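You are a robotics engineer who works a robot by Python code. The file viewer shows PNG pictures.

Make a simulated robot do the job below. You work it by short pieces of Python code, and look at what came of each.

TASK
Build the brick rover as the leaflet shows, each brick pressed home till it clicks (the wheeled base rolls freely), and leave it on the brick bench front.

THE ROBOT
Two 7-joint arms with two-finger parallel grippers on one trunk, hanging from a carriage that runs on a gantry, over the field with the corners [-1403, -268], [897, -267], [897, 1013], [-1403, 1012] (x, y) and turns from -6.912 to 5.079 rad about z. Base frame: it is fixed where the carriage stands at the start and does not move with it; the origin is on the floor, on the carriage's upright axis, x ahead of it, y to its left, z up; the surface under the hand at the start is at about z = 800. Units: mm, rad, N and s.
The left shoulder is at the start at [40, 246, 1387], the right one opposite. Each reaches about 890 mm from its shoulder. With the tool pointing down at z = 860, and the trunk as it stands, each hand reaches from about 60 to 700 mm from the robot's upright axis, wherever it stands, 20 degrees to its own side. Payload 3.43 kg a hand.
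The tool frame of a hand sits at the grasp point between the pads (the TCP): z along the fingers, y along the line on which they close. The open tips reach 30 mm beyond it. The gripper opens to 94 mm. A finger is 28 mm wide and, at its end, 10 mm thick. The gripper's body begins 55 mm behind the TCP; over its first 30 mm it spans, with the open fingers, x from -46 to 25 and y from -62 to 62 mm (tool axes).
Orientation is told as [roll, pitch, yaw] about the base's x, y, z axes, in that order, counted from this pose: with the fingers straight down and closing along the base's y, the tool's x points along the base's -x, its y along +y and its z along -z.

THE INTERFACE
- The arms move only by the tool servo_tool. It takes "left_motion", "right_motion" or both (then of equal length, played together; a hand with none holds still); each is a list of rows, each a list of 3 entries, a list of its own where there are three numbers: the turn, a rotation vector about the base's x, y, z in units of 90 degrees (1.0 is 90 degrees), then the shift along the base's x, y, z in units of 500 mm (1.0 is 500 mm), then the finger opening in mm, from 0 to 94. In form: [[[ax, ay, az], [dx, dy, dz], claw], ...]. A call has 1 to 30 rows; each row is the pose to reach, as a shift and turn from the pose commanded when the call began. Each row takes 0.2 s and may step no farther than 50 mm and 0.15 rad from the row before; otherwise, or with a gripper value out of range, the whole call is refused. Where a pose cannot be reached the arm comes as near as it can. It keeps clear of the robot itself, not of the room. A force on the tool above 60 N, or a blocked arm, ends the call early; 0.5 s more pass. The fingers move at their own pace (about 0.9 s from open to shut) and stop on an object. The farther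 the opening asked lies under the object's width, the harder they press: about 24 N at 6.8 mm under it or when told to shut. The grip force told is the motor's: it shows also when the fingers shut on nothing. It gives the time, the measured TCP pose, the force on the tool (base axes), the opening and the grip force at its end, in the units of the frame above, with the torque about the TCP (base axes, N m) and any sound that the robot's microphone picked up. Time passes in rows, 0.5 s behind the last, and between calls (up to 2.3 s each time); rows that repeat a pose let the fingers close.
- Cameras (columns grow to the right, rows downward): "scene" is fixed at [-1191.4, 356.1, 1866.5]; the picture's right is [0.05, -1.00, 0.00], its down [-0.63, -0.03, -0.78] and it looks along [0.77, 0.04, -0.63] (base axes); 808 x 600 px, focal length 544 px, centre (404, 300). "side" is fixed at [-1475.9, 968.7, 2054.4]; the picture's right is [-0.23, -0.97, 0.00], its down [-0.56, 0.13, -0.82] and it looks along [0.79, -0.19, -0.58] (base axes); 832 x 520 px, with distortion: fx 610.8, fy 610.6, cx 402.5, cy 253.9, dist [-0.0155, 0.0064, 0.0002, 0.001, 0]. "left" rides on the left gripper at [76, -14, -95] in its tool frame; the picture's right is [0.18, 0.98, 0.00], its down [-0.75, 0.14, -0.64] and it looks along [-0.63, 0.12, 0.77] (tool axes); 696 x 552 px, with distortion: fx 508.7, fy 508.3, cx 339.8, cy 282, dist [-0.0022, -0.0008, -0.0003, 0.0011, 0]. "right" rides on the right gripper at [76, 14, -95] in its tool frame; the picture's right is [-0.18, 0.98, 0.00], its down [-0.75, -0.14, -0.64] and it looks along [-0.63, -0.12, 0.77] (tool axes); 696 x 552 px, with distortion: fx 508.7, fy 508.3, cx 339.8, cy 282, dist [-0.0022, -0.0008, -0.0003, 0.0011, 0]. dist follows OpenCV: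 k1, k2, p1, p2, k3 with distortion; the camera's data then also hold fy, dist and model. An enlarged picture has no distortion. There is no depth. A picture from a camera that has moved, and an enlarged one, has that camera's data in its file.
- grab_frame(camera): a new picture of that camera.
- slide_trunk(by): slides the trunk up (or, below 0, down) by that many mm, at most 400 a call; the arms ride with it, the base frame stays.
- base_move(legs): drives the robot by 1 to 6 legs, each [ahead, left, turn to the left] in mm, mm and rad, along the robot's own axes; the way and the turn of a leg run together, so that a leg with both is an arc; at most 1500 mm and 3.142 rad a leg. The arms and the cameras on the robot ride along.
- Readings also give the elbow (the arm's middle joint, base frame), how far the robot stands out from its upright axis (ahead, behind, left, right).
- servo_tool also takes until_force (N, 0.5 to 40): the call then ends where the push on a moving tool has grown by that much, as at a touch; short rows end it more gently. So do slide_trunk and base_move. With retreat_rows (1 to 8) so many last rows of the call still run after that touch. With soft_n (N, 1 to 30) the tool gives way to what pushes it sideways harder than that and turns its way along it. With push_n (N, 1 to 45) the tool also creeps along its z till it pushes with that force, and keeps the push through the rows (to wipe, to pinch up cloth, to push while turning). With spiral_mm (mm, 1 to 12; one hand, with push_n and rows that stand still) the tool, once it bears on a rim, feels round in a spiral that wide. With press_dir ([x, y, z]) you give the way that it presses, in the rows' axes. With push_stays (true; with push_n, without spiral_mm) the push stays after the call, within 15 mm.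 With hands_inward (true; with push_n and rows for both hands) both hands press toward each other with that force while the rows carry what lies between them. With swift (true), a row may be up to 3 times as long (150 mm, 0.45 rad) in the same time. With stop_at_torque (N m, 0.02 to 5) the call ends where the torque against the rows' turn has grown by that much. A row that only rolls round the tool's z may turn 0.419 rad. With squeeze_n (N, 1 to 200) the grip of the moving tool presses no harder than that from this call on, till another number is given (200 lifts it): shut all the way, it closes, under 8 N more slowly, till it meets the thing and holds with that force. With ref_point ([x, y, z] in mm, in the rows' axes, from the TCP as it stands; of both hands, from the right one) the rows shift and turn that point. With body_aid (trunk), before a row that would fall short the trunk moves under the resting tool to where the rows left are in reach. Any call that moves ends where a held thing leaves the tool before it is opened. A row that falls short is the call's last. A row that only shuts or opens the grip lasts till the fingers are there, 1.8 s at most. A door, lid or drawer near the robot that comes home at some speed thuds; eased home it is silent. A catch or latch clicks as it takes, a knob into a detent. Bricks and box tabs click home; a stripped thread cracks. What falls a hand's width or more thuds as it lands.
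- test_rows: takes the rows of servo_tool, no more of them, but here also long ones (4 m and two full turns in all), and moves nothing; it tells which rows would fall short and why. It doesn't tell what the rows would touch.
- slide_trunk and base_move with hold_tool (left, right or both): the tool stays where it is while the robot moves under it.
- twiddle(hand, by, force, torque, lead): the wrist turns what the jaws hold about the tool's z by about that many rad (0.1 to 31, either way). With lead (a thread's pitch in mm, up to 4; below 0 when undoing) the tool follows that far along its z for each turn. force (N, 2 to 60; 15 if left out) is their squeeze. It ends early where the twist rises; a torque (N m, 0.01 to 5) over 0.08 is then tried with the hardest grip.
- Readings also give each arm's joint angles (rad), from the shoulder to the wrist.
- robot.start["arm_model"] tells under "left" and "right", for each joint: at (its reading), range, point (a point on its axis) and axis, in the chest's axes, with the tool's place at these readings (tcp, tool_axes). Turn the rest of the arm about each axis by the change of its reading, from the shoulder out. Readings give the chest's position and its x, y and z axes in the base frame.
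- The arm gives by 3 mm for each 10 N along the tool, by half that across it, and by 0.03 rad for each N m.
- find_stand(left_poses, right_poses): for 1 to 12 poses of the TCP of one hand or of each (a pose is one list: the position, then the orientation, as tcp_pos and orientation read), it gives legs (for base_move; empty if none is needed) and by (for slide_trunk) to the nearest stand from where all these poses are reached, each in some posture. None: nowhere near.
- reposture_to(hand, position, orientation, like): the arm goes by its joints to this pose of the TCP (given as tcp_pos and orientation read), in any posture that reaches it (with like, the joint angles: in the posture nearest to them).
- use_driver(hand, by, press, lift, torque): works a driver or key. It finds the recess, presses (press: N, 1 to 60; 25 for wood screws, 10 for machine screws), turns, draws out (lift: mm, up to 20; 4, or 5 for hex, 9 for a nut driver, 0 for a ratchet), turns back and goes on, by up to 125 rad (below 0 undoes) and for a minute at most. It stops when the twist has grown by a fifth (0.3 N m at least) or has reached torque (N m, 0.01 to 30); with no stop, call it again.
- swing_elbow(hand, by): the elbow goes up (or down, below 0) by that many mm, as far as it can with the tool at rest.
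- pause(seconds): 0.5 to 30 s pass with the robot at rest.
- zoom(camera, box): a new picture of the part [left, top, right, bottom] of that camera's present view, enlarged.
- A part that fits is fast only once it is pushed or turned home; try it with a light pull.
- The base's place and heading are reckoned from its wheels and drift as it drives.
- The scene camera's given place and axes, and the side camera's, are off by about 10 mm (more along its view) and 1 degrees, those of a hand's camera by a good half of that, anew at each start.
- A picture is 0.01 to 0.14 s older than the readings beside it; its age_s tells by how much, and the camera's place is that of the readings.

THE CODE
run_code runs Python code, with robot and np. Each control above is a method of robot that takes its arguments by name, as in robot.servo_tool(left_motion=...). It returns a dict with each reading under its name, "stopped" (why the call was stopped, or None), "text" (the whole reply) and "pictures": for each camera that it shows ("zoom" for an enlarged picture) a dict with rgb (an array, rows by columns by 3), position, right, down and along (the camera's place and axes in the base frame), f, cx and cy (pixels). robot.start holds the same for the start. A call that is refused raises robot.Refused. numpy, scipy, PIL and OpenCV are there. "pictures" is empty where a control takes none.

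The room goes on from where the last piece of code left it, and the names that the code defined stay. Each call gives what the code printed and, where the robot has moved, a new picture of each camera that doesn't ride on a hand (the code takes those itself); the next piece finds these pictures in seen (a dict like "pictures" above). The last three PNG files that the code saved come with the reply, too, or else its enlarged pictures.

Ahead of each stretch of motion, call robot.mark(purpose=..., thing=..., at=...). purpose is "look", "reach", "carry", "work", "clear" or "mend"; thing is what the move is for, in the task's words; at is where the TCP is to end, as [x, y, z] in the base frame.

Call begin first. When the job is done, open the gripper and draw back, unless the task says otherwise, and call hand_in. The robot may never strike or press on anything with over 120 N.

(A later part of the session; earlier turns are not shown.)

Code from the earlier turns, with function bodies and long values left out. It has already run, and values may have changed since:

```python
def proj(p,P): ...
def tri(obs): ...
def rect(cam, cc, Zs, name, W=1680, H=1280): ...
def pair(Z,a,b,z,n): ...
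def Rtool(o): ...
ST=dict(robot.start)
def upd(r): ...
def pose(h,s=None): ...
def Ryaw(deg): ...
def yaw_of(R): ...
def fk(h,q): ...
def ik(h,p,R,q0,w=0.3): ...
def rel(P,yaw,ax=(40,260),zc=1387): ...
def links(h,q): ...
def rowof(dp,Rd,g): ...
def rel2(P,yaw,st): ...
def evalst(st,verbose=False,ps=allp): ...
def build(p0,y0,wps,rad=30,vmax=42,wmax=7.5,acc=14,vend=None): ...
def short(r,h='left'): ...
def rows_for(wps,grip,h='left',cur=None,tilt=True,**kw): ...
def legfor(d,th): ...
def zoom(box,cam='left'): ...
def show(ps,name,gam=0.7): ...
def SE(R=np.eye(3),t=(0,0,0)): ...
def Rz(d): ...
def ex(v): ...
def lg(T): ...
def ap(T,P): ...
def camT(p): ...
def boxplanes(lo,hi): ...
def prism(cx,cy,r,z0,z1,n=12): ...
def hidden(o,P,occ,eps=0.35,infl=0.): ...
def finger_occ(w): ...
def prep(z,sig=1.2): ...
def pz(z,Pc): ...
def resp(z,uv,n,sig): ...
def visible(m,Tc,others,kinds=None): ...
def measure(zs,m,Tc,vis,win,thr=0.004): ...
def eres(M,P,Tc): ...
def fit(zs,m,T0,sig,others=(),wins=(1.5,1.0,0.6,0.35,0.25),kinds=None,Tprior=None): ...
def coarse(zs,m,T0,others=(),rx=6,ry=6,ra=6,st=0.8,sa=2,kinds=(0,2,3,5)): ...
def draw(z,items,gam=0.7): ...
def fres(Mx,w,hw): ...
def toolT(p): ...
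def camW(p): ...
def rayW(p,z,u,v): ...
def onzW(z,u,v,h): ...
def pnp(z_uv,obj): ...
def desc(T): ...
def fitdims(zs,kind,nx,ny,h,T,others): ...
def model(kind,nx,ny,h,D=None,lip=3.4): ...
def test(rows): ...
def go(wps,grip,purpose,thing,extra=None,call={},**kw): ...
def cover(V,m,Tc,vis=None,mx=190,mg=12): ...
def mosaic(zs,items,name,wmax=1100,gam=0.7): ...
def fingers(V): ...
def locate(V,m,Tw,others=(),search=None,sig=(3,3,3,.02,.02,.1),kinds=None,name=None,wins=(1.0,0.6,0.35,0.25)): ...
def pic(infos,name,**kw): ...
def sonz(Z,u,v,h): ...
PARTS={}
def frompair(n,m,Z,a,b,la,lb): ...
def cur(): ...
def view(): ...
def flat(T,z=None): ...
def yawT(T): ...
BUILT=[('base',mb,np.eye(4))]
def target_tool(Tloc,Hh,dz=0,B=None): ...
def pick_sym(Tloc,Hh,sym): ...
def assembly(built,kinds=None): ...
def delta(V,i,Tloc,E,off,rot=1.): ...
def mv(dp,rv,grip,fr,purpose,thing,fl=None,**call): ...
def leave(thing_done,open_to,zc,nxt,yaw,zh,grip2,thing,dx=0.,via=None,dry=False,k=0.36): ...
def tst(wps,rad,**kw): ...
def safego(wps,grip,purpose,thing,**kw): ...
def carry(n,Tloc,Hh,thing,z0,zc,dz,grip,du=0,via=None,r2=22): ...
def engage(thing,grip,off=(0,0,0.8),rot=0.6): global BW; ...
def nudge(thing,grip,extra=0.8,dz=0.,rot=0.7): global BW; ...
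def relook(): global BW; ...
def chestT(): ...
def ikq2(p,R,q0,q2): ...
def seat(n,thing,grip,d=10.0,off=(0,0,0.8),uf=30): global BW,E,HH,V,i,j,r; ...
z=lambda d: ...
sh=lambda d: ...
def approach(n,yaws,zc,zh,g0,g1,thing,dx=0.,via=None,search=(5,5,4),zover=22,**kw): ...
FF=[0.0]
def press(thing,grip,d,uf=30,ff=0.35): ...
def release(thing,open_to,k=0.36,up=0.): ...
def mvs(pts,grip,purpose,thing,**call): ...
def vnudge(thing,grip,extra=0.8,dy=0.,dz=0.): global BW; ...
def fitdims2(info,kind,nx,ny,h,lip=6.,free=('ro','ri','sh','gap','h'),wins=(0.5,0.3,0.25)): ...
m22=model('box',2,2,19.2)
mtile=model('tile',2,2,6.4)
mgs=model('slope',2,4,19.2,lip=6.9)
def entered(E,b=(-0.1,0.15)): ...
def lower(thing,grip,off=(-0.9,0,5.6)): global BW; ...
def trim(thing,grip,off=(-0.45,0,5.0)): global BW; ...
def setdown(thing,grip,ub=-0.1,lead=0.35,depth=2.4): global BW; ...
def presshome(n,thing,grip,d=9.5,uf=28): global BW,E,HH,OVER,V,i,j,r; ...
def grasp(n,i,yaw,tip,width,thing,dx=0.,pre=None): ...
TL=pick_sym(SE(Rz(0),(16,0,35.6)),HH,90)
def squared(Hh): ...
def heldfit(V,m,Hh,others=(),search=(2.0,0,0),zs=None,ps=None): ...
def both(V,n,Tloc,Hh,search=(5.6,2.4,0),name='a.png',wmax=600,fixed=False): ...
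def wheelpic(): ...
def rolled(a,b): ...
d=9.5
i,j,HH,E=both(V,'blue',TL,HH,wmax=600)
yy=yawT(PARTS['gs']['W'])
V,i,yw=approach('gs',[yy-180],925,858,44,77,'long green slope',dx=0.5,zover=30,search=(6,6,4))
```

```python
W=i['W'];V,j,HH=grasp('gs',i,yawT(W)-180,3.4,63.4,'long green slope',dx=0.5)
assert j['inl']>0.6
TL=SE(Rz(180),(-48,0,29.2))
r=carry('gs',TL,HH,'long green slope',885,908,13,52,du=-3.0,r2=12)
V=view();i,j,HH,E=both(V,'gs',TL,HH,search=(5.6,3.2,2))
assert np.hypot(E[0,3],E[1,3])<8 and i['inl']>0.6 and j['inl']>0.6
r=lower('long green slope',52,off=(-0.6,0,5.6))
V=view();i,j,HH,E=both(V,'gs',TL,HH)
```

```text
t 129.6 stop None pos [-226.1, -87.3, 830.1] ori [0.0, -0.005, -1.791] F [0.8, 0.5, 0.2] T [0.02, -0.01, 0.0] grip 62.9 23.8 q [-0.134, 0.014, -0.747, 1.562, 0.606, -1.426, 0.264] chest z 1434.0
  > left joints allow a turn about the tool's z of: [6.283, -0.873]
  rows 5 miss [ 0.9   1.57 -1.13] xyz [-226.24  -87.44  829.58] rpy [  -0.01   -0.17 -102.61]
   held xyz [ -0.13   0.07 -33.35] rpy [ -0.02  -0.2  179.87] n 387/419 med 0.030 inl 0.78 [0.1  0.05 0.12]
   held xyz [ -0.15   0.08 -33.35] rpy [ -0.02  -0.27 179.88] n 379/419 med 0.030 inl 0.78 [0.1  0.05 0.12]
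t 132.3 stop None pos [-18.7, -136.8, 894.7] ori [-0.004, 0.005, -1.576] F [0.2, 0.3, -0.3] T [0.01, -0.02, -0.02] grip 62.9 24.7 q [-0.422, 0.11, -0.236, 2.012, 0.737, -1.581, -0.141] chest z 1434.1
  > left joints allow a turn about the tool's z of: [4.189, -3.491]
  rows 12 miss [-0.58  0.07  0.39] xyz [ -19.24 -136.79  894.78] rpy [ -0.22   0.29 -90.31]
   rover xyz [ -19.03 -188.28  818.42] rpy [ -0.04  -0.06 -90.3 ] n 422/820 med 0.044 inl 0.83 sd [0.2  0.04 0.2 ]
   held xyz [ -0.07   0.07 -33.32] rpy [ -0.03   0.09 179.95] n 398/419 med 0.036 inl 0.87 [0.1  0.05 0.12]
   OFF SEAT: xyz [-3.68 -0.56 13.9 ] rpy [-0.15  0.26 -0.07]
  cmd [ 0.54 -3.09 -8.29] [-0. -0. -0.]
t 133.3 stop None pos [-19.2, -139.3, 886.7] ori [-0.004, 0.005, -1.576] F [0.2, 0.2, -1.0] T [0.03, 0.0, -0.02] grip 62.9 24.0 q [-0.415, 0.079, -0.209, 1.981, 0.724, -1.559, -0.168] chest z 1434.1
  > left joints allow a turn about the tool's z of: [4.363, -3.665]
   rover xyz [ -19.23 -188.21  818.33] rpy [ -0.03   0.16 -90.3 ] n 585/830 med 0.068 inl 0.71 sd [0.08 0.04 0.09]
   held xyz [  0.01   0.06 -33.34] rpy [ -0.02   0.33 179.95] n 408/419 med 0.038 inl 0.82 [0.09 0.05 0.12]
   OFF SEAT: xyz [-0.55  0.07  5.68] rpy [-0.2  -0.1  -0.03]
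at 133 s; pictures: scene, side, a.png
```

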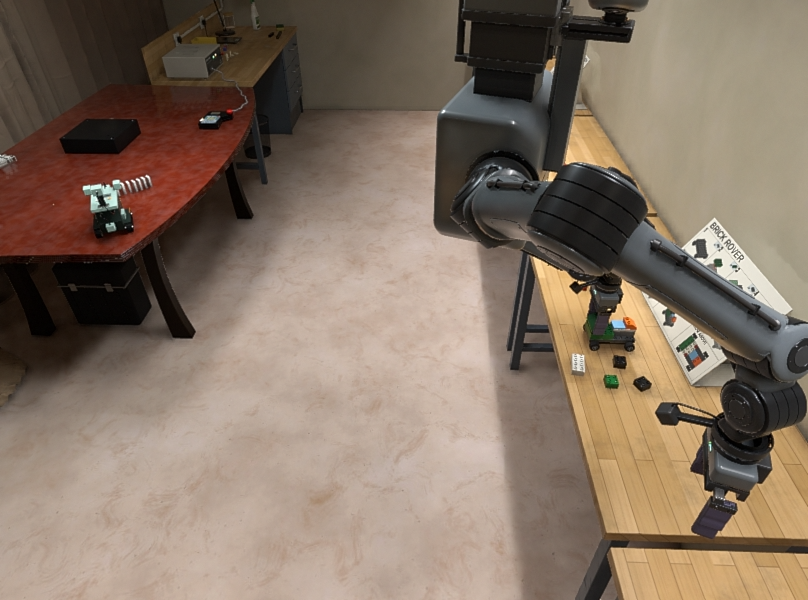

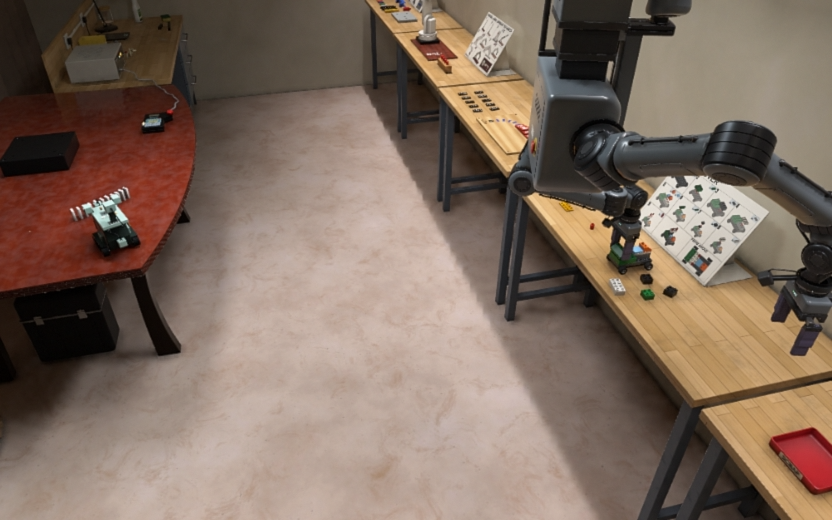

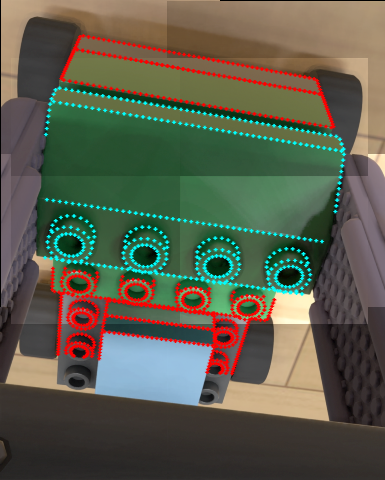

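```python
def entered(E,b=(0.05,0.)):
    z=E[2,3]-b[1];l=np.hypot(E[0,3]-b[0],E[1,3]);return (z<3.5 and l<0.7) or (z<3.75 and l<0.3)
def finish(n,thing,grip,d=10.0,ub=0.05,lead=0.25):
    global V,i,j,HH,E,r
    r=setdown(thing,grip,ub=ub,lead=lead)
    V=view();i,j,HH,E=both(V,n,TL,HH,wmax=300)
    if not entered(E) and abs(E[1,3])>0.3 and abs(E[0,3]-ub)<0.5:
        r=vnudge(thing,grip,0.8)
        V=view();i,j,HH,E=both(V,n,TL,HH,wmax=300)
    if not entered(E): return 'not entered'
    return 'click' if presshome(n,thing,grip,d) else 'no click'
res=finish('gs','long green slope',52,d=11.0);print(res)
```

```text
cmd [-0.07 -0.35 -3.78]
t 134.5 stop None pos [-19.1, -140.2, 886.3] ori [-0.004, 0.003, -1.576] F [0.3, 0.7, 5.4] T [0.03, 0.02, 0.04] grip 62.9 24.8 q [-0.412, 0.07, -0.201, 1.972, 0.723, -1.552, -0.173] chest z 1434.2
  > left joints allow a turn about the tool's z of: [4.363, -3.665]
   rover xyz [ -19.08 -188.31  819.23] rpy [  0.02   0.16 -90.32] n 705/776 med 0.048 inl 0.85 sd [0.06 0.03 0.06]
   held xyz [  0.02   0.06 -33.37] rpy [ -0.01   0.34 179.95] n 408/419 med 0.036 inl 0.82 [0.08 0.05 0.12]
   OFF SEAT: xyz [ 0.11 -0.03  3.27] rpy [-0.19 -0.24  0.01]
  cmd [  0.     3.85 -11.  ] [0. 0. 0.]
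t 136.5 stop None pos [-19.0, -141.0, 881.4] ori [-0.004, -0.003, -1.577] F [-0.4, 0.5, 26.0] T [0.03, -0.03, 0.01] grip 63.1 24.4 q [-0.419, 0.049, -0.187, 1.963, 0.716, -1.529, -0.188] chest z 1435.2
  > left joints allow a turn about the tool's z of: [4.538, -3.84]
  > heard: click
   rover xyz [ -19.46 -188.78  818.73] rpy [  0.05   0.08 -90.3 ] n 667/761 med 0.036 inl 0.79 sd [0.07 0.03 0.07]
   held xyz [ -0.13   0.05 -32.95] rpy [ -0.08  -0.07 179.93] n 367/380 med 0.029 inl 0.83 [0.11 0.05 0.12]
   OFF SEAT: xyz [ 0.3   0.01 -0.36] rpy [-0.3  -0.13 -0.08]
click
at 137 s; pictures: scene, side, a.png, b.png
```

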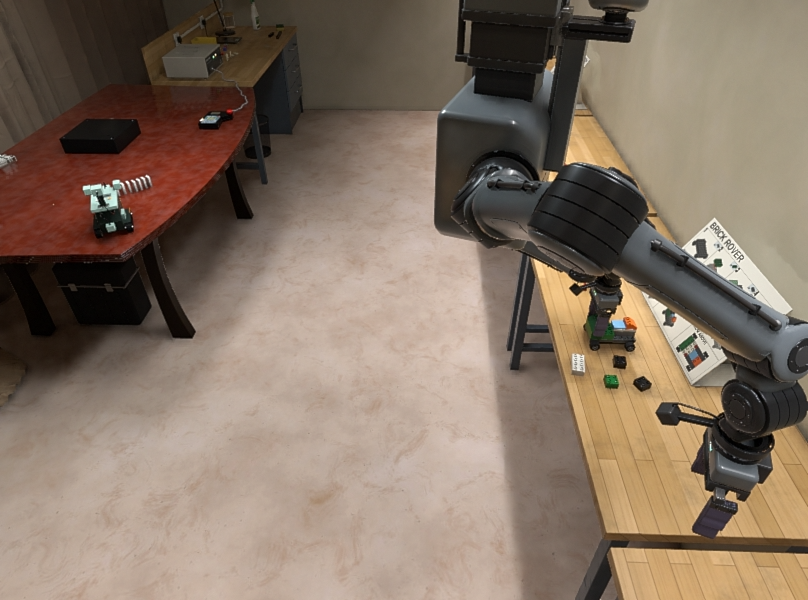

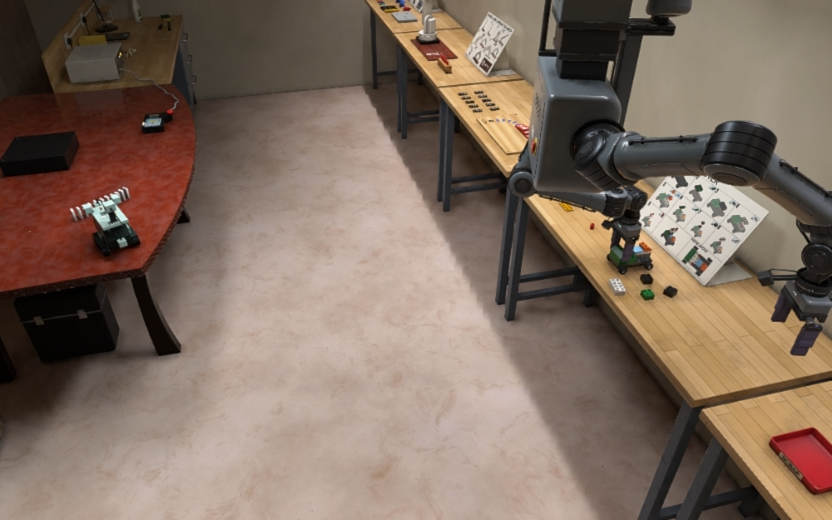

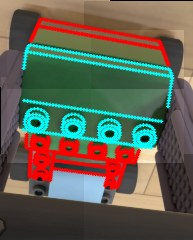

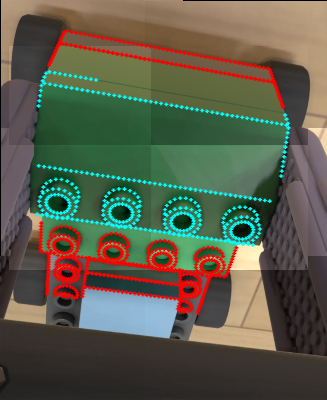

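```python
BUILT.append(('gs',mgs,TL))
release('long green slope',76,k=0.42);V,i=relook()
PARTS['b1']['W']=flat(PARTS['b1']['W'],797.2)@SE(Rz(-90));yy=yawT(PARTS['b1']['W'])
V,i,yw=approach('b1',[yy],920,860,76,46,'black 2x2 brick',dx=0.8,zover=56,search=(4,4,2))
```

```text
t 137.7 stop None pos [-17.9, -141.5, 882.7] ori [-0.002, 0.002, -1.577] F [0.2, -1.2, 0.4] T [-0.02, -0.01, 0.01] grip 76.2 0.2 q [-0.415, 0.065, -0.197, 1.967, 0.719, -1.543, -0.175] chest z 1434.7
  > left joints allow a turn about the tool's z of: [4.363, -3.665]
  released at [ -17.4 -141.8  882.7] from [ -19.1 -141.2  880.6]
   rover xyz [ -18.03 -190.06  819.08] rpy [  0.     0.15 -90.22] n 1262/1298 med 0.042 inl 0.85 sd [0.04 0.03 0.05]
t 139.8 stop None pos [-116.6, -193.2, 860.2] ori [0.001, 0.004, -1.745] F [0.2, -0.6, -0.5] T [0.01, -0.01, 0.0] grip 46.0 0.0 q [-0.15, 0.028, -0.351, 1.684, 0.602, -1.529, -0.086] chest z 1434.7
  > left joints allow a turn about the tool's z of: [5.411, -1.745]
  rows 9 miss [-1.31  0.73  0.31] xyz [-117.47 -193.52  860.31] rpy [   0.02    0.22 -100.05]
   b1 xyz [-117.27 -195.04  796.49] rpy [   0.12    0.01 -100.07] n 340/355 med 0.032 inl 0.87 sd [0.1  0.09 0.18]
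at 140 s; pictures: scene, side, a.png
```

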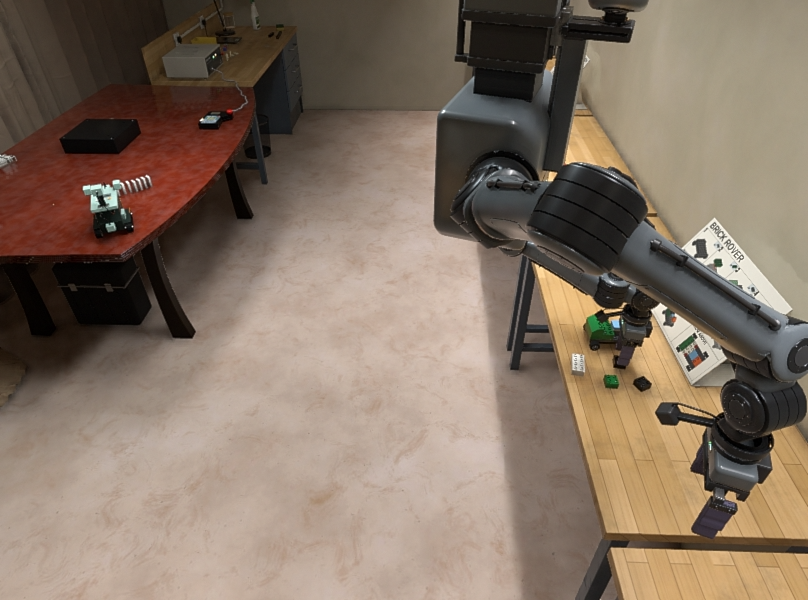

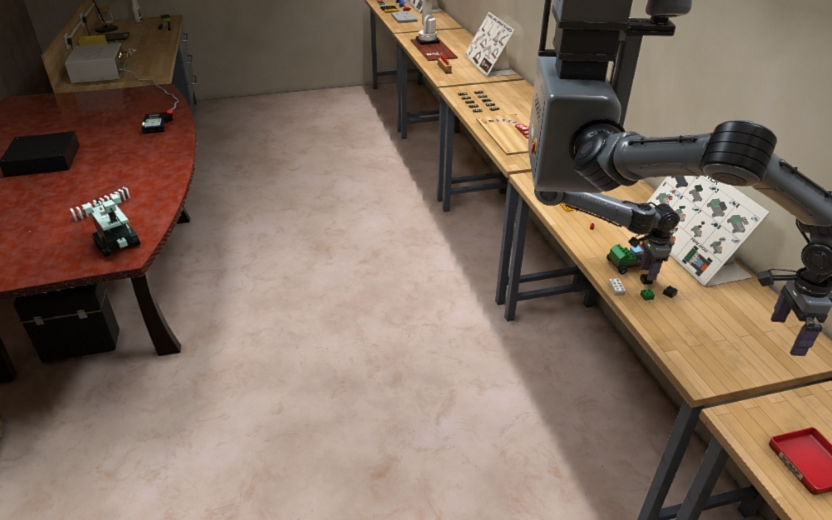

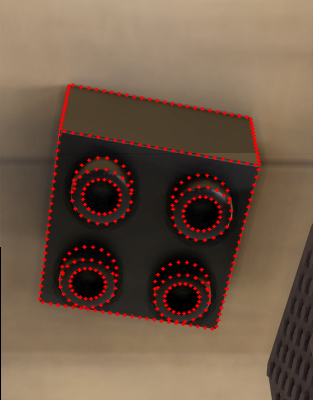

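```python
W=i['W'];V,j,HH=grasp('b1',i,yawT(W),9.2,31.4,'black 2x2 brick',dx=0.8)
pic([j],'b.png',wmax=400,gam=0.5);assert j['inl']>0.6
TL=pick_sym(SE(Rz(0),(-16,0,29.2)),HH,90)
r=carry('b1',TL,HH,'black 2x2 brick',922,928,28,20,du=-2.5,r2=8)
V=view();i,j,HH,E=both(V,'b1',TL,HH,search=(5.6,3.2,2))
assert np.hypot(E[0,3],E[1,3])<8 and i['inl']>0.6 and j['inl']>0.6
r=lower('black 2x2 brick',20,off=(-0.15,0,21.2))
V=view();i,j,HH,E=both(V,'b1',TL,HH)
```

```text
t 141.6 stop None pos [-115.4, -194.7, 834.9] ori [0.001, 0.004, -1.745] F [-0.3, 0.5, 0.6] T [-0.02, 0.01, -0.01] grip 30.4 23.4 q [-0.148, -0.026, -0.291, 1.6, 0.565, -1.45, -0.11] chest z 1434.7
  > left joints allow a turn about the tool's z of: [5.934, -1.047]
  rows 5 miss [ 2.19  0.65 -1.05] xyz [-115.22 -195.18  834.63] rpy [   0.04    0.24 -100.01]
   held xyz [  0.1    0.08 -38.77] rpy [ 0.03 -0.27 -0.05] n 287/311 med 0.040 inl 0.80 [0.12 0.06 0.18]
   held xyz [  0.11   0.07 -38.77] rpy [ 0.03 -0.28 -0.05] n 287/312 med 0.040 inl 0.81 [0.12 0.06 0.18]
t 144.1 stop None pos [-20.0, -172.0, 915.4] ori [-0.002, -0.005, -1.583] F [-0.3, 1.2, 0.6] T [0.0, 0.0, 0.03] grip 30.4 22.7 q [-0.326, 0.157, -0.243, 2.002, 0.756, -1.667, -0.143] chest z 1434.4
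  > left joints allow a turn about the tool's z of: [3.84, -3.491]
  rows 10 miss [-2.18  0.07 -0.42] xyz [ -20.19 -171.57  914.63] rpy [ -0.1   -0.29 -90.7 ]
   rover xyz [ -17.94 -188.38  818.14] rpy [  0.03  -0.2  -90.24] n 586/1050 med 0.057 inl 0.73 sd [0.08 0.09 0.08]
   held xyz [  0.16   0.09 -38.82] rpy [ 0.03 -0.29 -0.05] n 289/311 med 0.040 inl 0.81 [0.13 0.06 0.18]
   OFF SEAT: xyz [-0.24 -2.27 28.54] rpy [-0.1  -0.38 -0.51]
  cmd [ 2.28 -0.12 -7.34] [0.   0.   0.31]
t 145.3 stop None pos [-17.0, -172.2, 907.0] ori [-0.001, -0.008, -1.574] F [-0.2, -0.6, 0.6] T [0.0, 0.02, 0.02] grip 30.4 23.4 q [-0.33, 0.133, -0.22, 1.981, 0.754, -1.642, -0.162] chest z 1434.4
  > left joints allow a turn about the tool's z of: [4.014, -3.491]
   rover xyz [ -18.58 -189.21  817.76] rpy [  0.11   0.1  -90.14] n 684/960 med 0.047 inl 0.79 sd [0.05 0.07 0.06]
   held xyz [  0.11   0.09 -38.76] rpy [ 0.03 -0.27 -0.05] n 297/311 med 0.037 inl 0.83 [0.12 0.06 0.17]
   OFF SEAT: xyz [-0.94  0.3  21.29] rpy [-0.14 -0.75 -0.05]
at 145 s; pictures: scene, side, b.png, a.png
```

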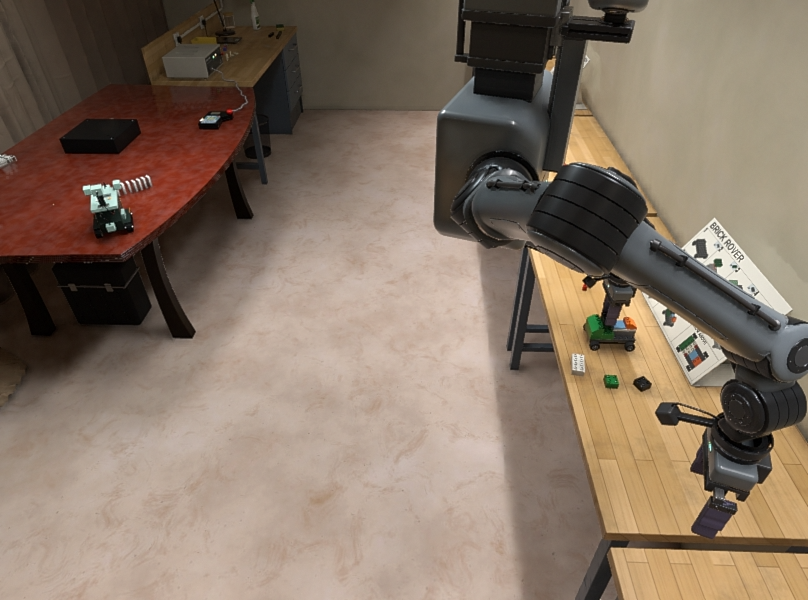

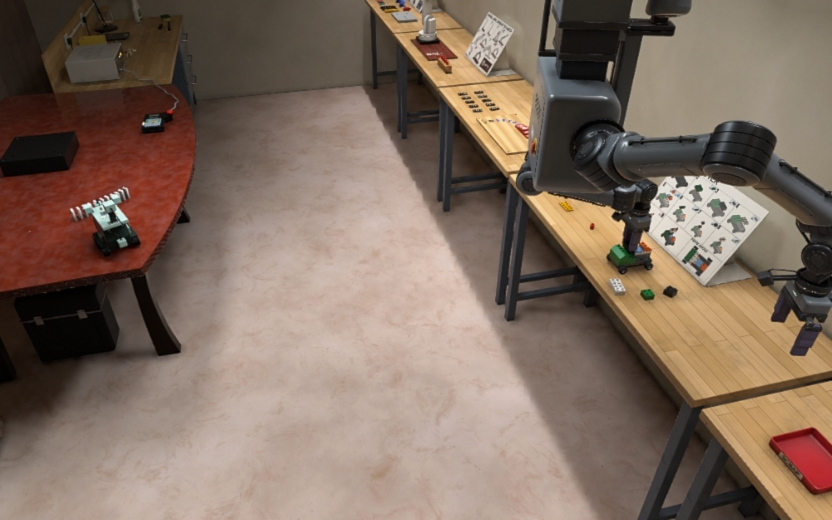

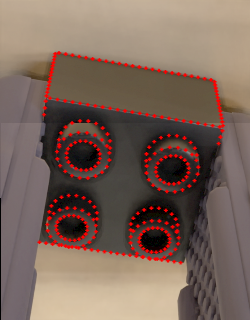

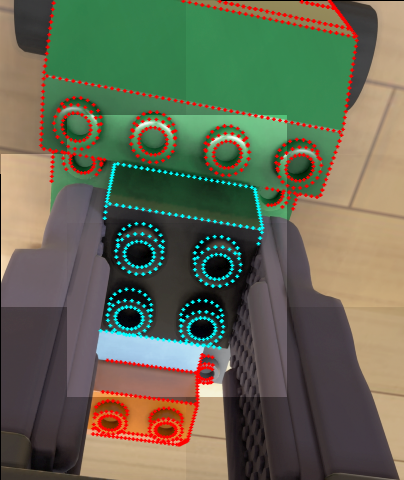

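```python
BW=i['W'].copy();dp,rv=delta(V,i,TL,E,(0.2,0,15.5),np.array([0,0.55,0.]))
r=mv(dp,rv,20,[0.02,.12,.4,.7,1],'carry','black 2x2 brick',fl=[.6,1,1,1,1],until_force=5)
V=view();i,j,HH,E=both(V,'b1',TL,HH,wmax=400)
if r['stopped'] is None and abs(E[0,3])<0.45 and E[2,3]<17.5:
    BW=i['W'].copy();dp,rv=delta(V,i,TL,E,(min(E[0,3],0.)-0.05,0,5.6),np.array([0,0,0.]))
    r=mv(dp,rv,20,[.15,.4,.65,.87,1],'carry','black 2x2 brick',until_force=5)
    V=view();i,j,HH,E=both(V,'b1',TL,HH,wmax=400)
```

```text
cmd [-0.29 -1.41 -5.79] [ 0.41 -0.    0.  ]
t 146.6 stop None pos [-18.7, -174.0, 903.4] ori [-0.003, 0.003, -1.573] F [0.4, 0.2, 0.3] T [0.03, -0.02, -0.01] grip 30.4 23.1 q [-0.321, 0.115, -0.206, 1.957, 0.749, -1.639, -0.176] chest z 1434.4
  > left joints allow a turn about the tool's z of: [4.014, -3.491]
   rover xyz [ -18.56 -189.08  818.33] rpy [  0.02   0.02 -90.11] n 365/924 med 0.036 inl 0.84 sd [0.08 0.12 0.14]
   held xyz [ -0.06   0.06 -38.56] rpy [ 0.04 -0.16 -0.03] n 272/287 med 0.047 inl 0.81 [0.22 0.06 0.25]
   OFF SEAT: xyz [ 0.49 -0.39 16.33] rpy [-0.13  0.05 -0.01]
at 147 s; pictures: scene, side, a.png
```

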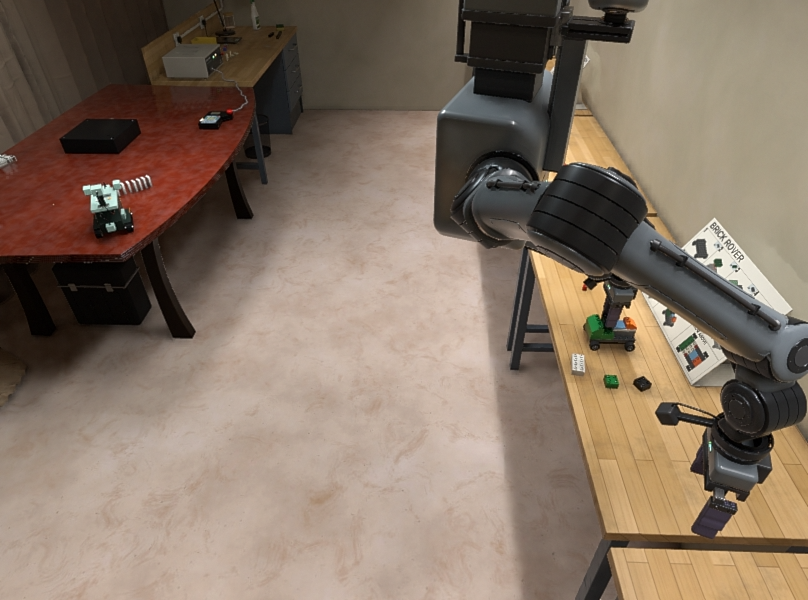

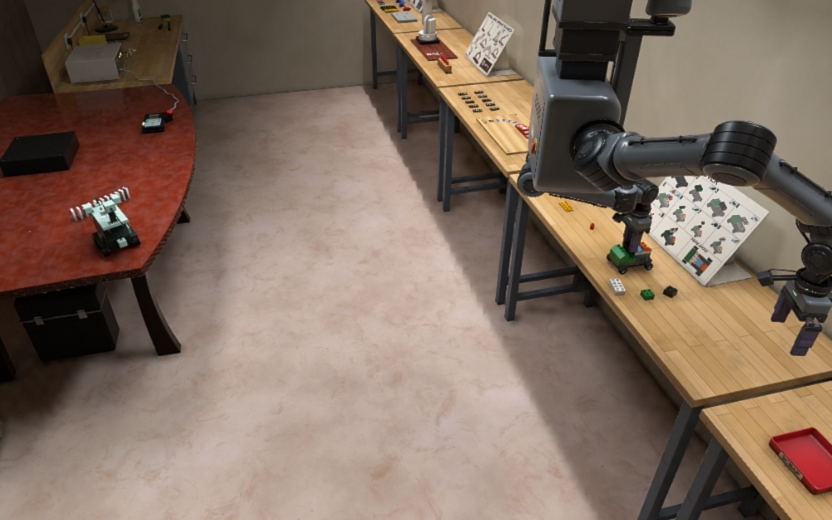

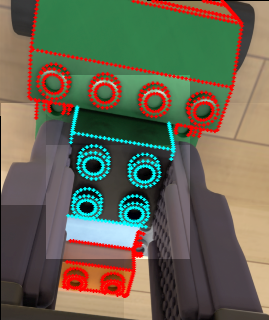

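```python
BW=i['W'].copy()
r=mvs([(0.2,0.8,-0.3),(0.35,1.25,-1.2),(0.35,1.25,-3.5),(0.35,1.15,-6.3),(0.35,1.0,-9),(0.35,0.9,-10.7)],20,'carry','black 2x2 brick',until_force=5)
V=view();i,j,HH,E=both(V,'b1',TL,HH,wmax=500)
```

```text
cmd [  0.35   0.9  -10.7 ]
t 148.3 stop None pos [-17.2, -173.3, 889.9] ori [-0.003, 0.001, -1.575] F [0.5, -0.8, -0.7] T [0.02, -0.03, -0.01] grip 30.4 22.7 q [-0.326, 0.08, -0.182, 1.927, 0.74, -1.6, -0.204] chest z 1434.4
  > left joints allow a turn about the tool's z of: [4.189, -3.665]
   rover xyz [ -18.41 -188.84  819.03] rpy [  0.01   0.09 -90.21] n 555/765 med 0.047 inl 0.91 sd [0.05 0.09 0.07]
   held xyz [ -0.15   0.05 -38.52] rpy [ 0.01 -0.02 -0.02] n 257/269 med 0.039 inl 0.85 [0.25 0.06 0.28]
   OFF SEAT: xyz [0.48 0.6  4.25] rpy [-0.14  0.04 -0.  ]
at 148 s; pictures: scene, side, a.png
```

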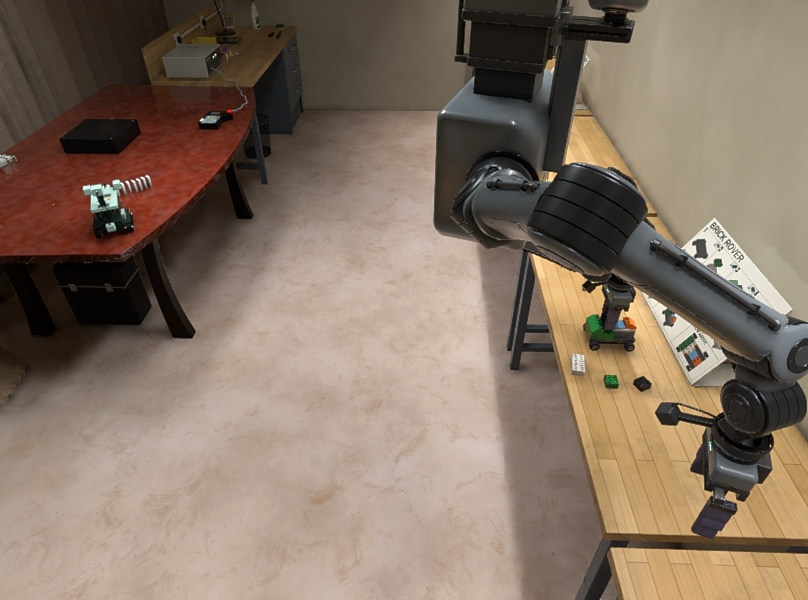

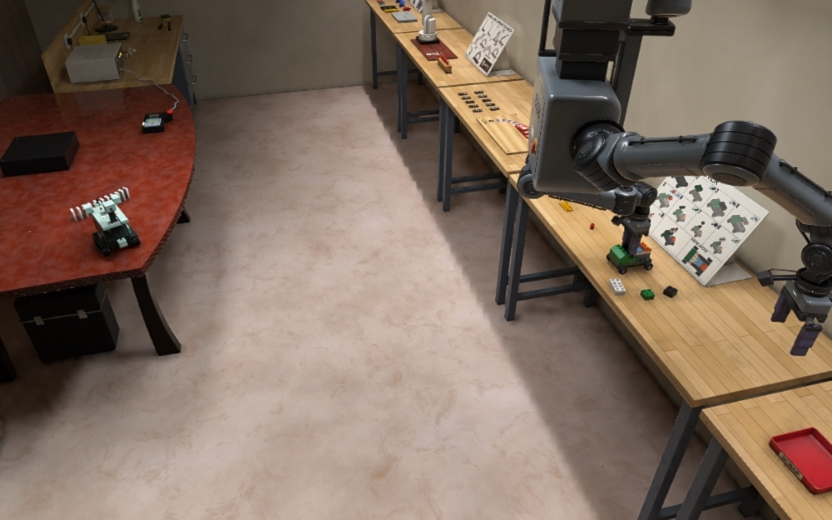

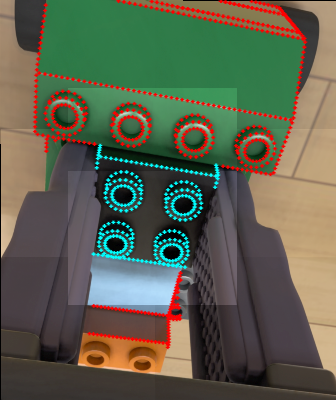

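```python
BW=i['W'].copy()
r=mvs([(-0.5,0.6,0.3),(-0.8,0.9,0.1),(-0.8,0.9,-1.2),(-0.8,1.1,-2.4)],20,'work','black 2x2 brick',until_force=12)
V=view();i,j,HH,E=both(V,'b1',TL,HH,wmax=300)
if not entered(E) and abs(E[1,3])>0.3:
    r=vnudge('black 2x2 brick',20,0.8)
    V=view();i,j,HH,E=both(V,'b1',TL,HH,wmax=300)
print(entered(E))
if entered(E): print(presshome('b1','black 2x2 brick',20,9.5))
```

```text
cmd [-0.8  1.1 -2.4]
t 149.6 stop None pos [-17.6, -171.9, 889.6] ori [-0.001, 0.001, -1.575] F [-0.6, -0.2, 2.1] T [0.05, -0.02, 0.01] grip 30.4 23.2 q [-0.326, 0.079, -0.183, 1.925, 0.74, -1.597, -0.202] chest z 1434.4
  > left joints allow a turn about the tool's z of: [4.363, -3.665]
   rover xyz [ -17.84 -188.    818.61] rpy [  0.06   0.1  -90.21] n 545/753 med 0.033 inl 0.93 sd [0.04 0.09 0.06]
   held xyz [ -0.24   0.05 -38.42] rpy [ 0.02  0.05 -0.02] n 251/265 med 0.040 inl 0.85 [0.26 0.06 0.3 ]
   OFF SEAT: xyz [-0.06 -0.08  3.32] rpy [-0.09  0.07 -0.  ]
True
  cmd [ 0.    3.32 -9.5 ] [0. 0. 0.]
t 151.3 stop None pos [-18.1, -171.8, 886.6] ori [-0.004, -0.003, -1.575] F [1.6, -0.2, 18.8] T [0.17, -0.11, -0.07] grip 30.4 23.2 q [-0.333, 0.061, -0.171, 1.916, 0.735, -1.578, -0.216] chest z 1434.6
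  > left joints allow a turn about the tool's z of: [4.363, -3.665]
  > heard: click
   rover xyz [ -18.52 -187.8   819.39] rpy [ -0.01   0.05 -90.23] n 552/725 med 0.051 inl 0.94 sd [0.05 0.1  0.07]
   held xyz [ -0.24   0.05 -38.43] rpy [ 0.02  0.08 -0.03] n 249/261 med 0.035 inl 0.84 [0.27 0.06 0.3 ]
   OFF SEAT: xyz [ 0.02  0.01 -0.23] rpy [-0.2  -0.03 -0.03]
True
at 151 s; pictures: scene, side, a.png, b.png
```

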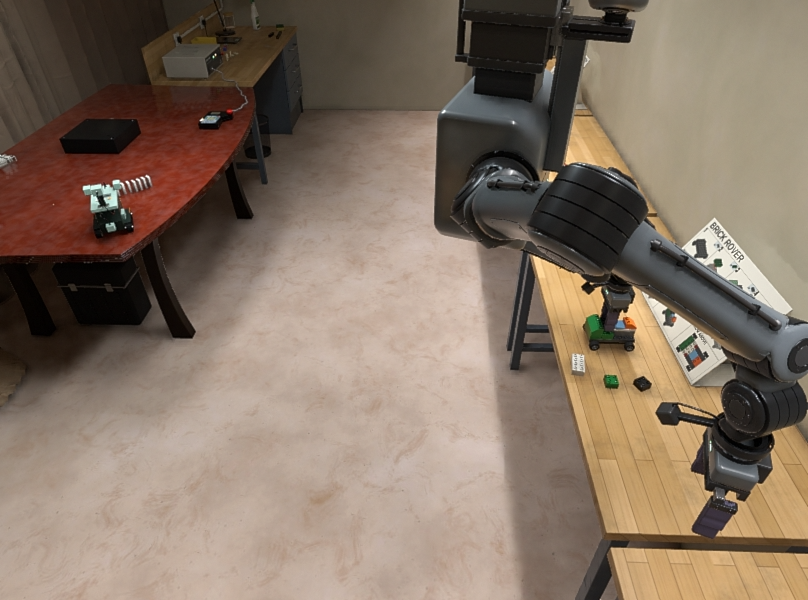

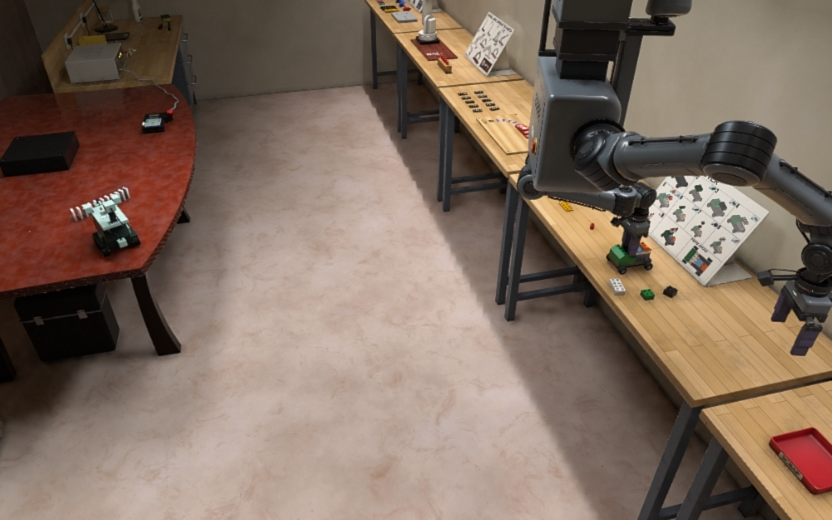

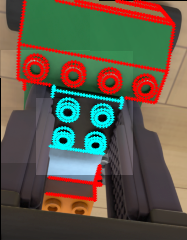

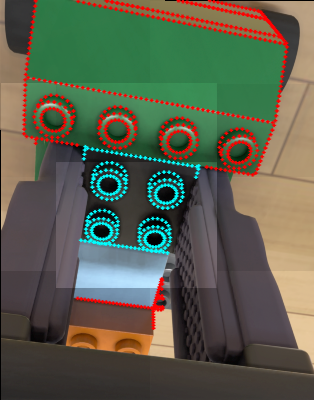

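```python
BUILT.append(('b1',m22,TL))
release('black 2x2 brick',43,k=0.42);V,i=relook()
PARTS['b2']['W']=SE(t=(-0.5,-2.5,0))@flat(PARTS['b2']['W'],797.2)@SE(Rz(-90));yy=yawT(PARTS['b2']['W'])
V,i,yw=approach('b2',[yy],930,858,43,47,'second black 2x2 brick',dx=-0.5,zover=42,search=(5,5,4))
assert i['inl']>0.65 and abs(i['W'][2,3]-797)<1.5
W=i['W'];V,j,HH=grasp('b2',i,yawT(W),4.5,31.4,'second black 2x2 brick',dx=-0.5)
assert j['inl']>0.6
TL=pick_sym(SE(Rz(0),(-16,0,48.4)),HH,90)
r=carry('b2',TL,HH,'second black 2x2 brick',912,930,13,20,du=-3.5,r2=10)
V=view();i,j,HH,E=both(V,'b2',TL,HH,search=(5.6,3.2,2),name='b.png')
assert np.hypot(E[0,3],E[1,3])<8 and i['inl']>0.6 and j['inl']>0.6
r=lower('second black 2x2 brick',20,off=(-0.6,0,5.7))
V=view();i,j,HH,E=both(V,'b2',TL,HH,name='b.png')
```

```text
t 152.5 stop None pos [-17.0, -172.2, 889.4] ori [-0.002, -0.001, -1.575] F [-0.5, -0.6, -0.5] T [0.03, -0.01, 0.02] grip 42.6 0.1 q [-0.332, 0.066, -0.173, 1.922, 0.735, -1.585, -0.211] chest z 1434.4
  > left joints allow a turn about the tool's z of: [4.363, -3.665]
  released at [ -16.9 -171.8  887.9] from [ -18.3 -172.   886.8]
   rover xyz [ -17.03 -187.    819.6 ] rpy [  0.01  -0.01 -90.28] n 638/1280 med 0.050 inl 0.79 sd [0.09 0.05 0.11]
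t 155.0 stop None pos [-199.1, -230.6, 856.6] ori [0.008, 0.007, -1.075] F [0.5, 0.2, -0.7] T [-0.01, -0.01, 0.02] grip 46.5 0.1 q [0.089, -0.11, -0.435, 1.381, 0.813, -1.492, 0.468] chest z 1434.4
  > left joints allow a turn about the tool's z of: [6.283, -0.349]
  rows 11 miss [-3.3   0.88 -1.53] xyz [-199.45 -230.68  856.47] rpy [  0.4    0.45 -61.63]
   b2 xyz [-195.14 -231.84  796.5 ] rpy [ -0.12  -0.13 -63.52] n 282/392 med 0.037 inl 0.78 sd [0.11 0.06 0.23]
t 157.0 stop None pos [-193.8, -232.1, 831.7] ori [0.0, 0.002, -1.108] F [-0.7, 0.2, -0.4] T [0.04, 0.01, -0.04] grip 31.0 24.2 q [0.073, -0.155, -0.344, 1.314, 0.733, -1.393, 0.438] chest z 1434.4
  > left joints allow a turn about the tool's z of: [6.283, 0.0]
  rows 5 miss [ 1.07 -0.02  0.72] xyz [-194.29 -231.41  831.72] rpy [  0.04   0.2  -63.45]
   held xyz [  0.53   0.08 -35.32] rpy [-0.02 -0.3   0.  ] n 291/307 med 0.047 inl 0.79 [0.12 0.06 0.18]
   held xyz [  0.53   0.08 -35.32] rpy [-0.02 -0.3   0.  ] n 292/307 med 0.049 inl 0.79 [0.12 0.06 0.18]
t 159.8 stop None pos [-17.1, -169.1, 918.0] ori [0.004, -0.003, -1.574] F [-0.1, 0.3, -0.3] T [0.02, -0.01, 0.03] grip 31.0 24.3 q [-0.328, 0.183, -0.26, 2.014, 0.787, -1.682, -0.141] chest z 1434.8
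  > left joints allow a turn about the tool's z of: [3.84, -3.491]
  rows 12 miss [-0.   -1.52  1.51] xyz [ -17.02 -168.67  917.83] rpy [  0.26  -0.08 -90.18]
   rover xyz [ -18.54 -187.09  819.33] rpy [ -0.08   0.02 -90.22] n 570/994 med 0.037 inl 0.85 sd [0.06 0.09 0.08]
   held xyz [  0.46   0.04 -35.19] rpy [-0.04 -0.27  0.02] n 293/307 med 0.045 inl 0.86 [0.12 0.06 0.18]
   OFF SEAT: xyz [-1.93  1.56 14.92] rpy [ 0.3  -0.37  0.06]
  cmd [-1.58 -1.32 -9.22] [ 0.  0. -0.]
t 160.7 stop None pos [-18.2, -169.8, 907.7] ori [0.004, -0.003, -1.574] F [0.2, 0.1, 0.1] T [0.01, 0.02, 0.0] grip 31.0 23.6 q [-0.328, 0.15, -0.241, 1.981, 0.784, -1.651, -0.168] chest z 1434.8
  > left joints allow a turn about the tool's z of: [3.84, -3.491]
   rover xyz [ -18.42 -187.6   818.32] rpy [  0.02   0.08 -90.17] n 715/978 med 0.052 inl 0.84 sd [0.06 0.07 0.07]
   held xyz [  0.46   0.05 -35.18] rpy [-0.03 -0.27  0.02] n 296/307 med 0.039 inl 0.82 [0.12 0.06 0.18]
   OFF SEAT: xyz [-1.07  1.11  5.74] rpy [ 0.17 -0.46 -0.01]
at 161 s; pictures: scene, side, a.png, b.png
```

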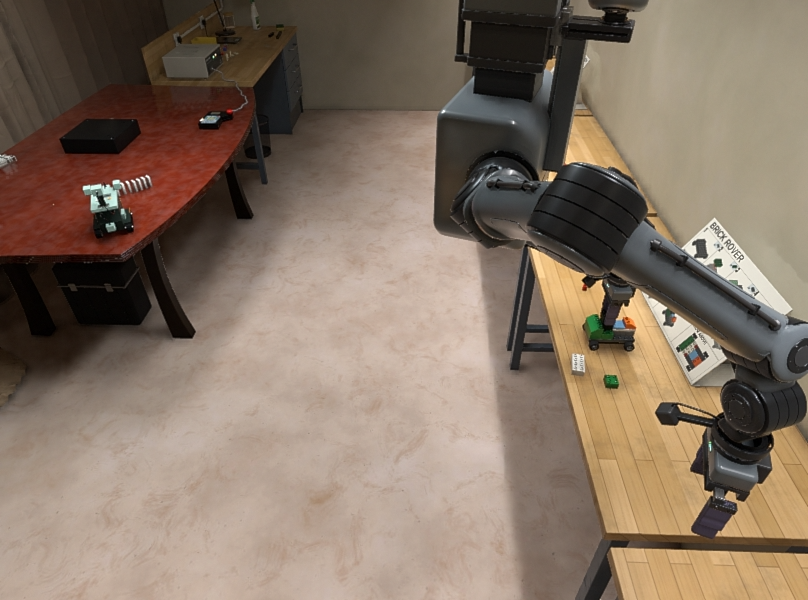

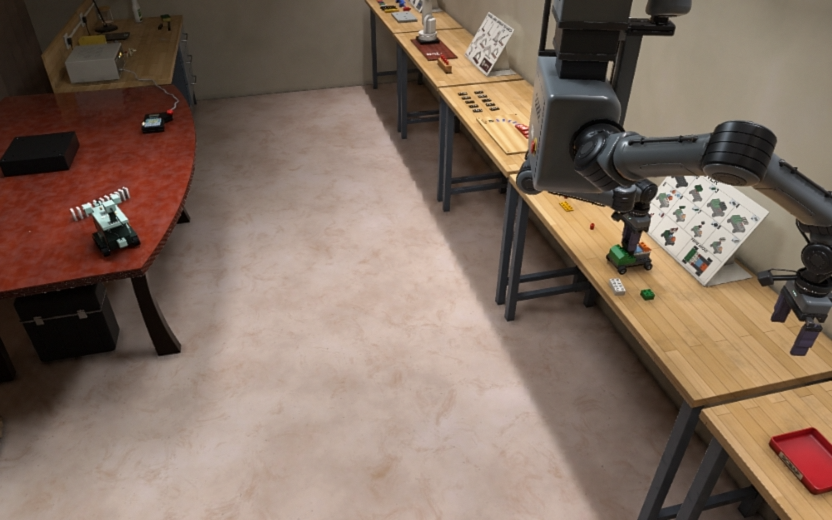

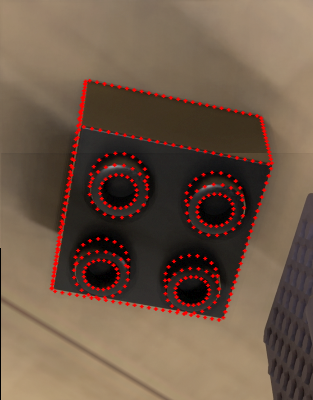

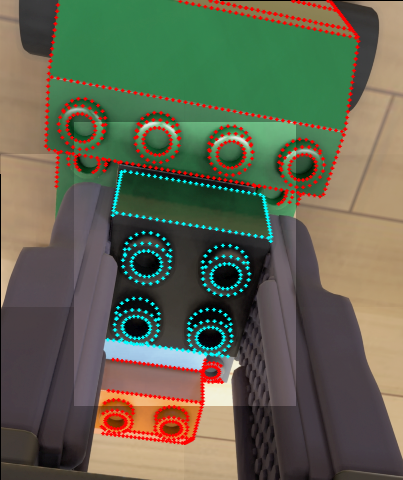

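```python
res=finish('b2','second black 2x2 brick',20,d=9.0,ub=0.0,lead=0.3);print(res)
```

```text
cmd [-1.11 -0.77 -3.84]
t 161.8 stop None pos [-17.0, -169.8, 906.4] ori [0.004, -0.006, -1.572] F [0.6, 0.0, 4.8] T [-0.03, 0.04, -0.02] grip 31.0 23.7 q [-0.326, 0.143, -0.239, 1.974, 0.782, -1.642, -0.169] chest z 1434.9
  > left joints allow a turn about the tool's z of: [4.014, -3.491]
   rover xyz [ -16.67 -187.33  818.69] rpy [  0.11   0.11 -90.11] n 673/943 med 0.041 inl 0.86 sd [0.04 0.08 0.06]
   held xyz [  0.5    0.07 -35.23] rpy [-0.01 -0.29 -0.01] n 294/307 med 0.037 inl 0.82 [0.12 0.06 0.17]
   OFF SEAT: xyz [-0.61 -0.6   3.79] rpy [ 0.08 -0.66  0.03]
not entered
at 162 s; pictures: scene, side, a.png
```

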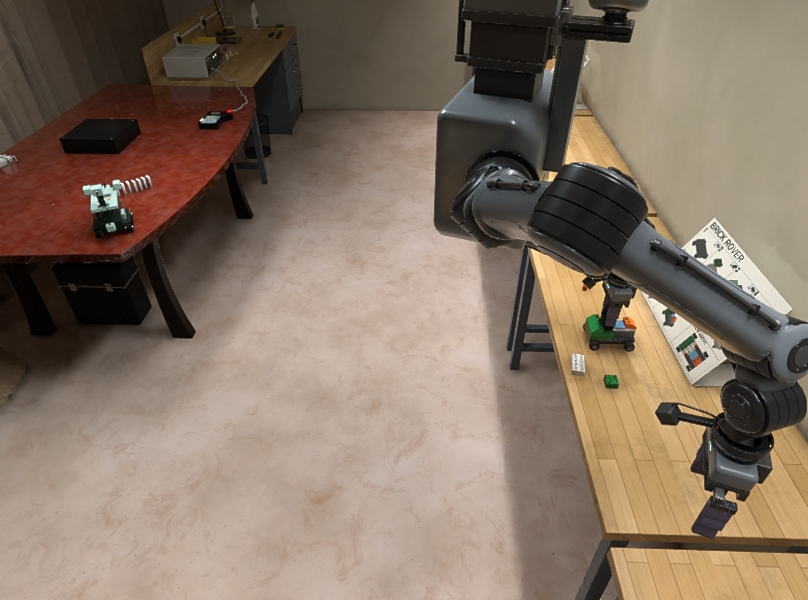

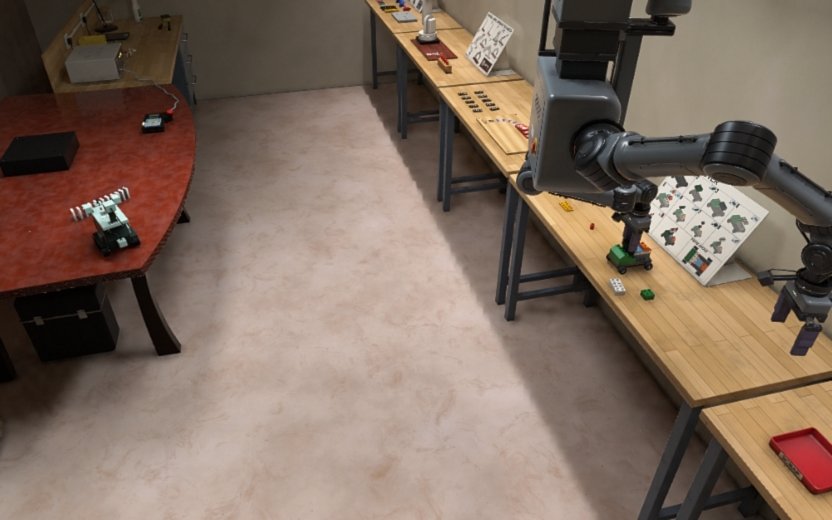

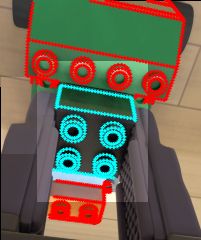

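```python
def redo(n,thing,grip,ub,zt=4.2):
    global V,i,j,HH,E,r,BW
    BW=i['W'].copy();up=max(0,ST['left_wrist_force'][2])*0.42+1.2;du=ub-0.1-E[0,3];dv=-E[1,3]
    r=mvs([(0,0,up*0.7),(0,0,up+0.2),(dv*.5,-du*.5,up+.2),(dv,-du,up)],grip,'mend',thing)
    V=view();i,j,HH,E=both(V,n,TL,HH,wmax=300)
redo('b2','second black 2x2 brick',20,0.25)
def entered(E,b=(0.15,-0.2)):
    z=E[2,3]-b[1];l=np.hypot(E[0,3]-b[0],E[1,3]);return (z<3.55 and l<0.7) or (z<3.75 and l<0.3)
res=finish('b2','second black 2x2 brick',20,d=9.0,ub=0.25,lead=0.15);print(res)
```

```text
cmd [ 0.6  -0.76  3.22]
t 162.8 stop None pos [-20.0, -171.6, 907.8] ori [0.003, -0.002, -1.574] F [0.6, -0.1, 0.0] T [0.01, -0.01, 0.0] grip 31.0 24.0 q [-0.323, 0.15, -0.244, 1.977, 0.782, -1.651, -0.164] chest z 1434.8
  > left joints allow a turn about the tool's z of: [3.84, -3.491]
   rover xyz [ -18.77 -187.13  819.21] rpy [ -0.05   0.03 -90.21] n 673/1024 med 0.043 inl 0.87 sd [0.05 0.08 0.06]
   held xyz [  0.49   0.06 -35.22] rpy [-0.01 -0.27  0.  ] n 294/307 med 0.036 inl 0.82 [0.12 0.06 0.17]
   OFF SEAT: xyz [ 0.46 -0.59  5.12] rpy [ 0.2  -0.39  0.03]
  cmd [ 0.59  0.36 -3.22]
t 164.1 stop None pos [-18.0, -171.7, 905.2] ori [0.003, -0.004, -1.574] F [0.5, -0.4, 5.6] T [0.0, 0.03, -0.01] grip 31.0 24.1 q [-0.325, 0.14, -0.234, 1.97, 0.78, -1.642, -0.173] chest z 1434.9
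  > left joints allow a turn about the tool's z of: [4.014, -3.491]
   rover xyz [ -18.46 -187.6   818.87] rpy [  0.03  -0.2  -90.08] n 496/1014 med 0.056 inl 0.72 sd [0.07 0.1  0.08]
   held xyz [  0.49   0.06 -35.23] rpy [-0.02 -0.26 -0.  ] n 286/307 med 0.034 inl 0.82 [0.12 0.06 0.17]
   OFF SEAT: xyz [0.46 0.23 2.78] rpy [ 0.15 -0.17 -0.1 ]
  cmd [ 0.    3.15 -9.  ] [0. 0. 0.]
t 165.8 stop None pos [-16.7, -170.4, 902.7] ori [0.0, -0.004, -1.574] F [0.7, -0.4, 18.8] T [0.06, 0.07, -0.05] grip 31.0 24.4 q [-0.332, 0.124, -0.223, 1.963, 0.777, -1.627, -0.187] chest z 1435.0
  > left joints allow a turn about the tool's z of: [4.189, -3.665]
  > heard: click
   rover xyz [ -17.21 -186.95  819.22] rpy [ -0.08  -0.07 -90.24] n 492/871 med 0.046 inl 0.79 sd [0.06 0.09 0.06]
   held xyz [  0.46   0.08 -35.21] rpy [-0.02 -0.22 -0.  ] n 269/283 med 0.042 inl 0.80 [0.22 0.06 0.24]
   OFF SEAT: xyz [ 0.34  0.05 -0.36] rpy [ 0.12 -0.36  0.06]
click
at 166 s; pictures: scene, side, a.png, b.png
```

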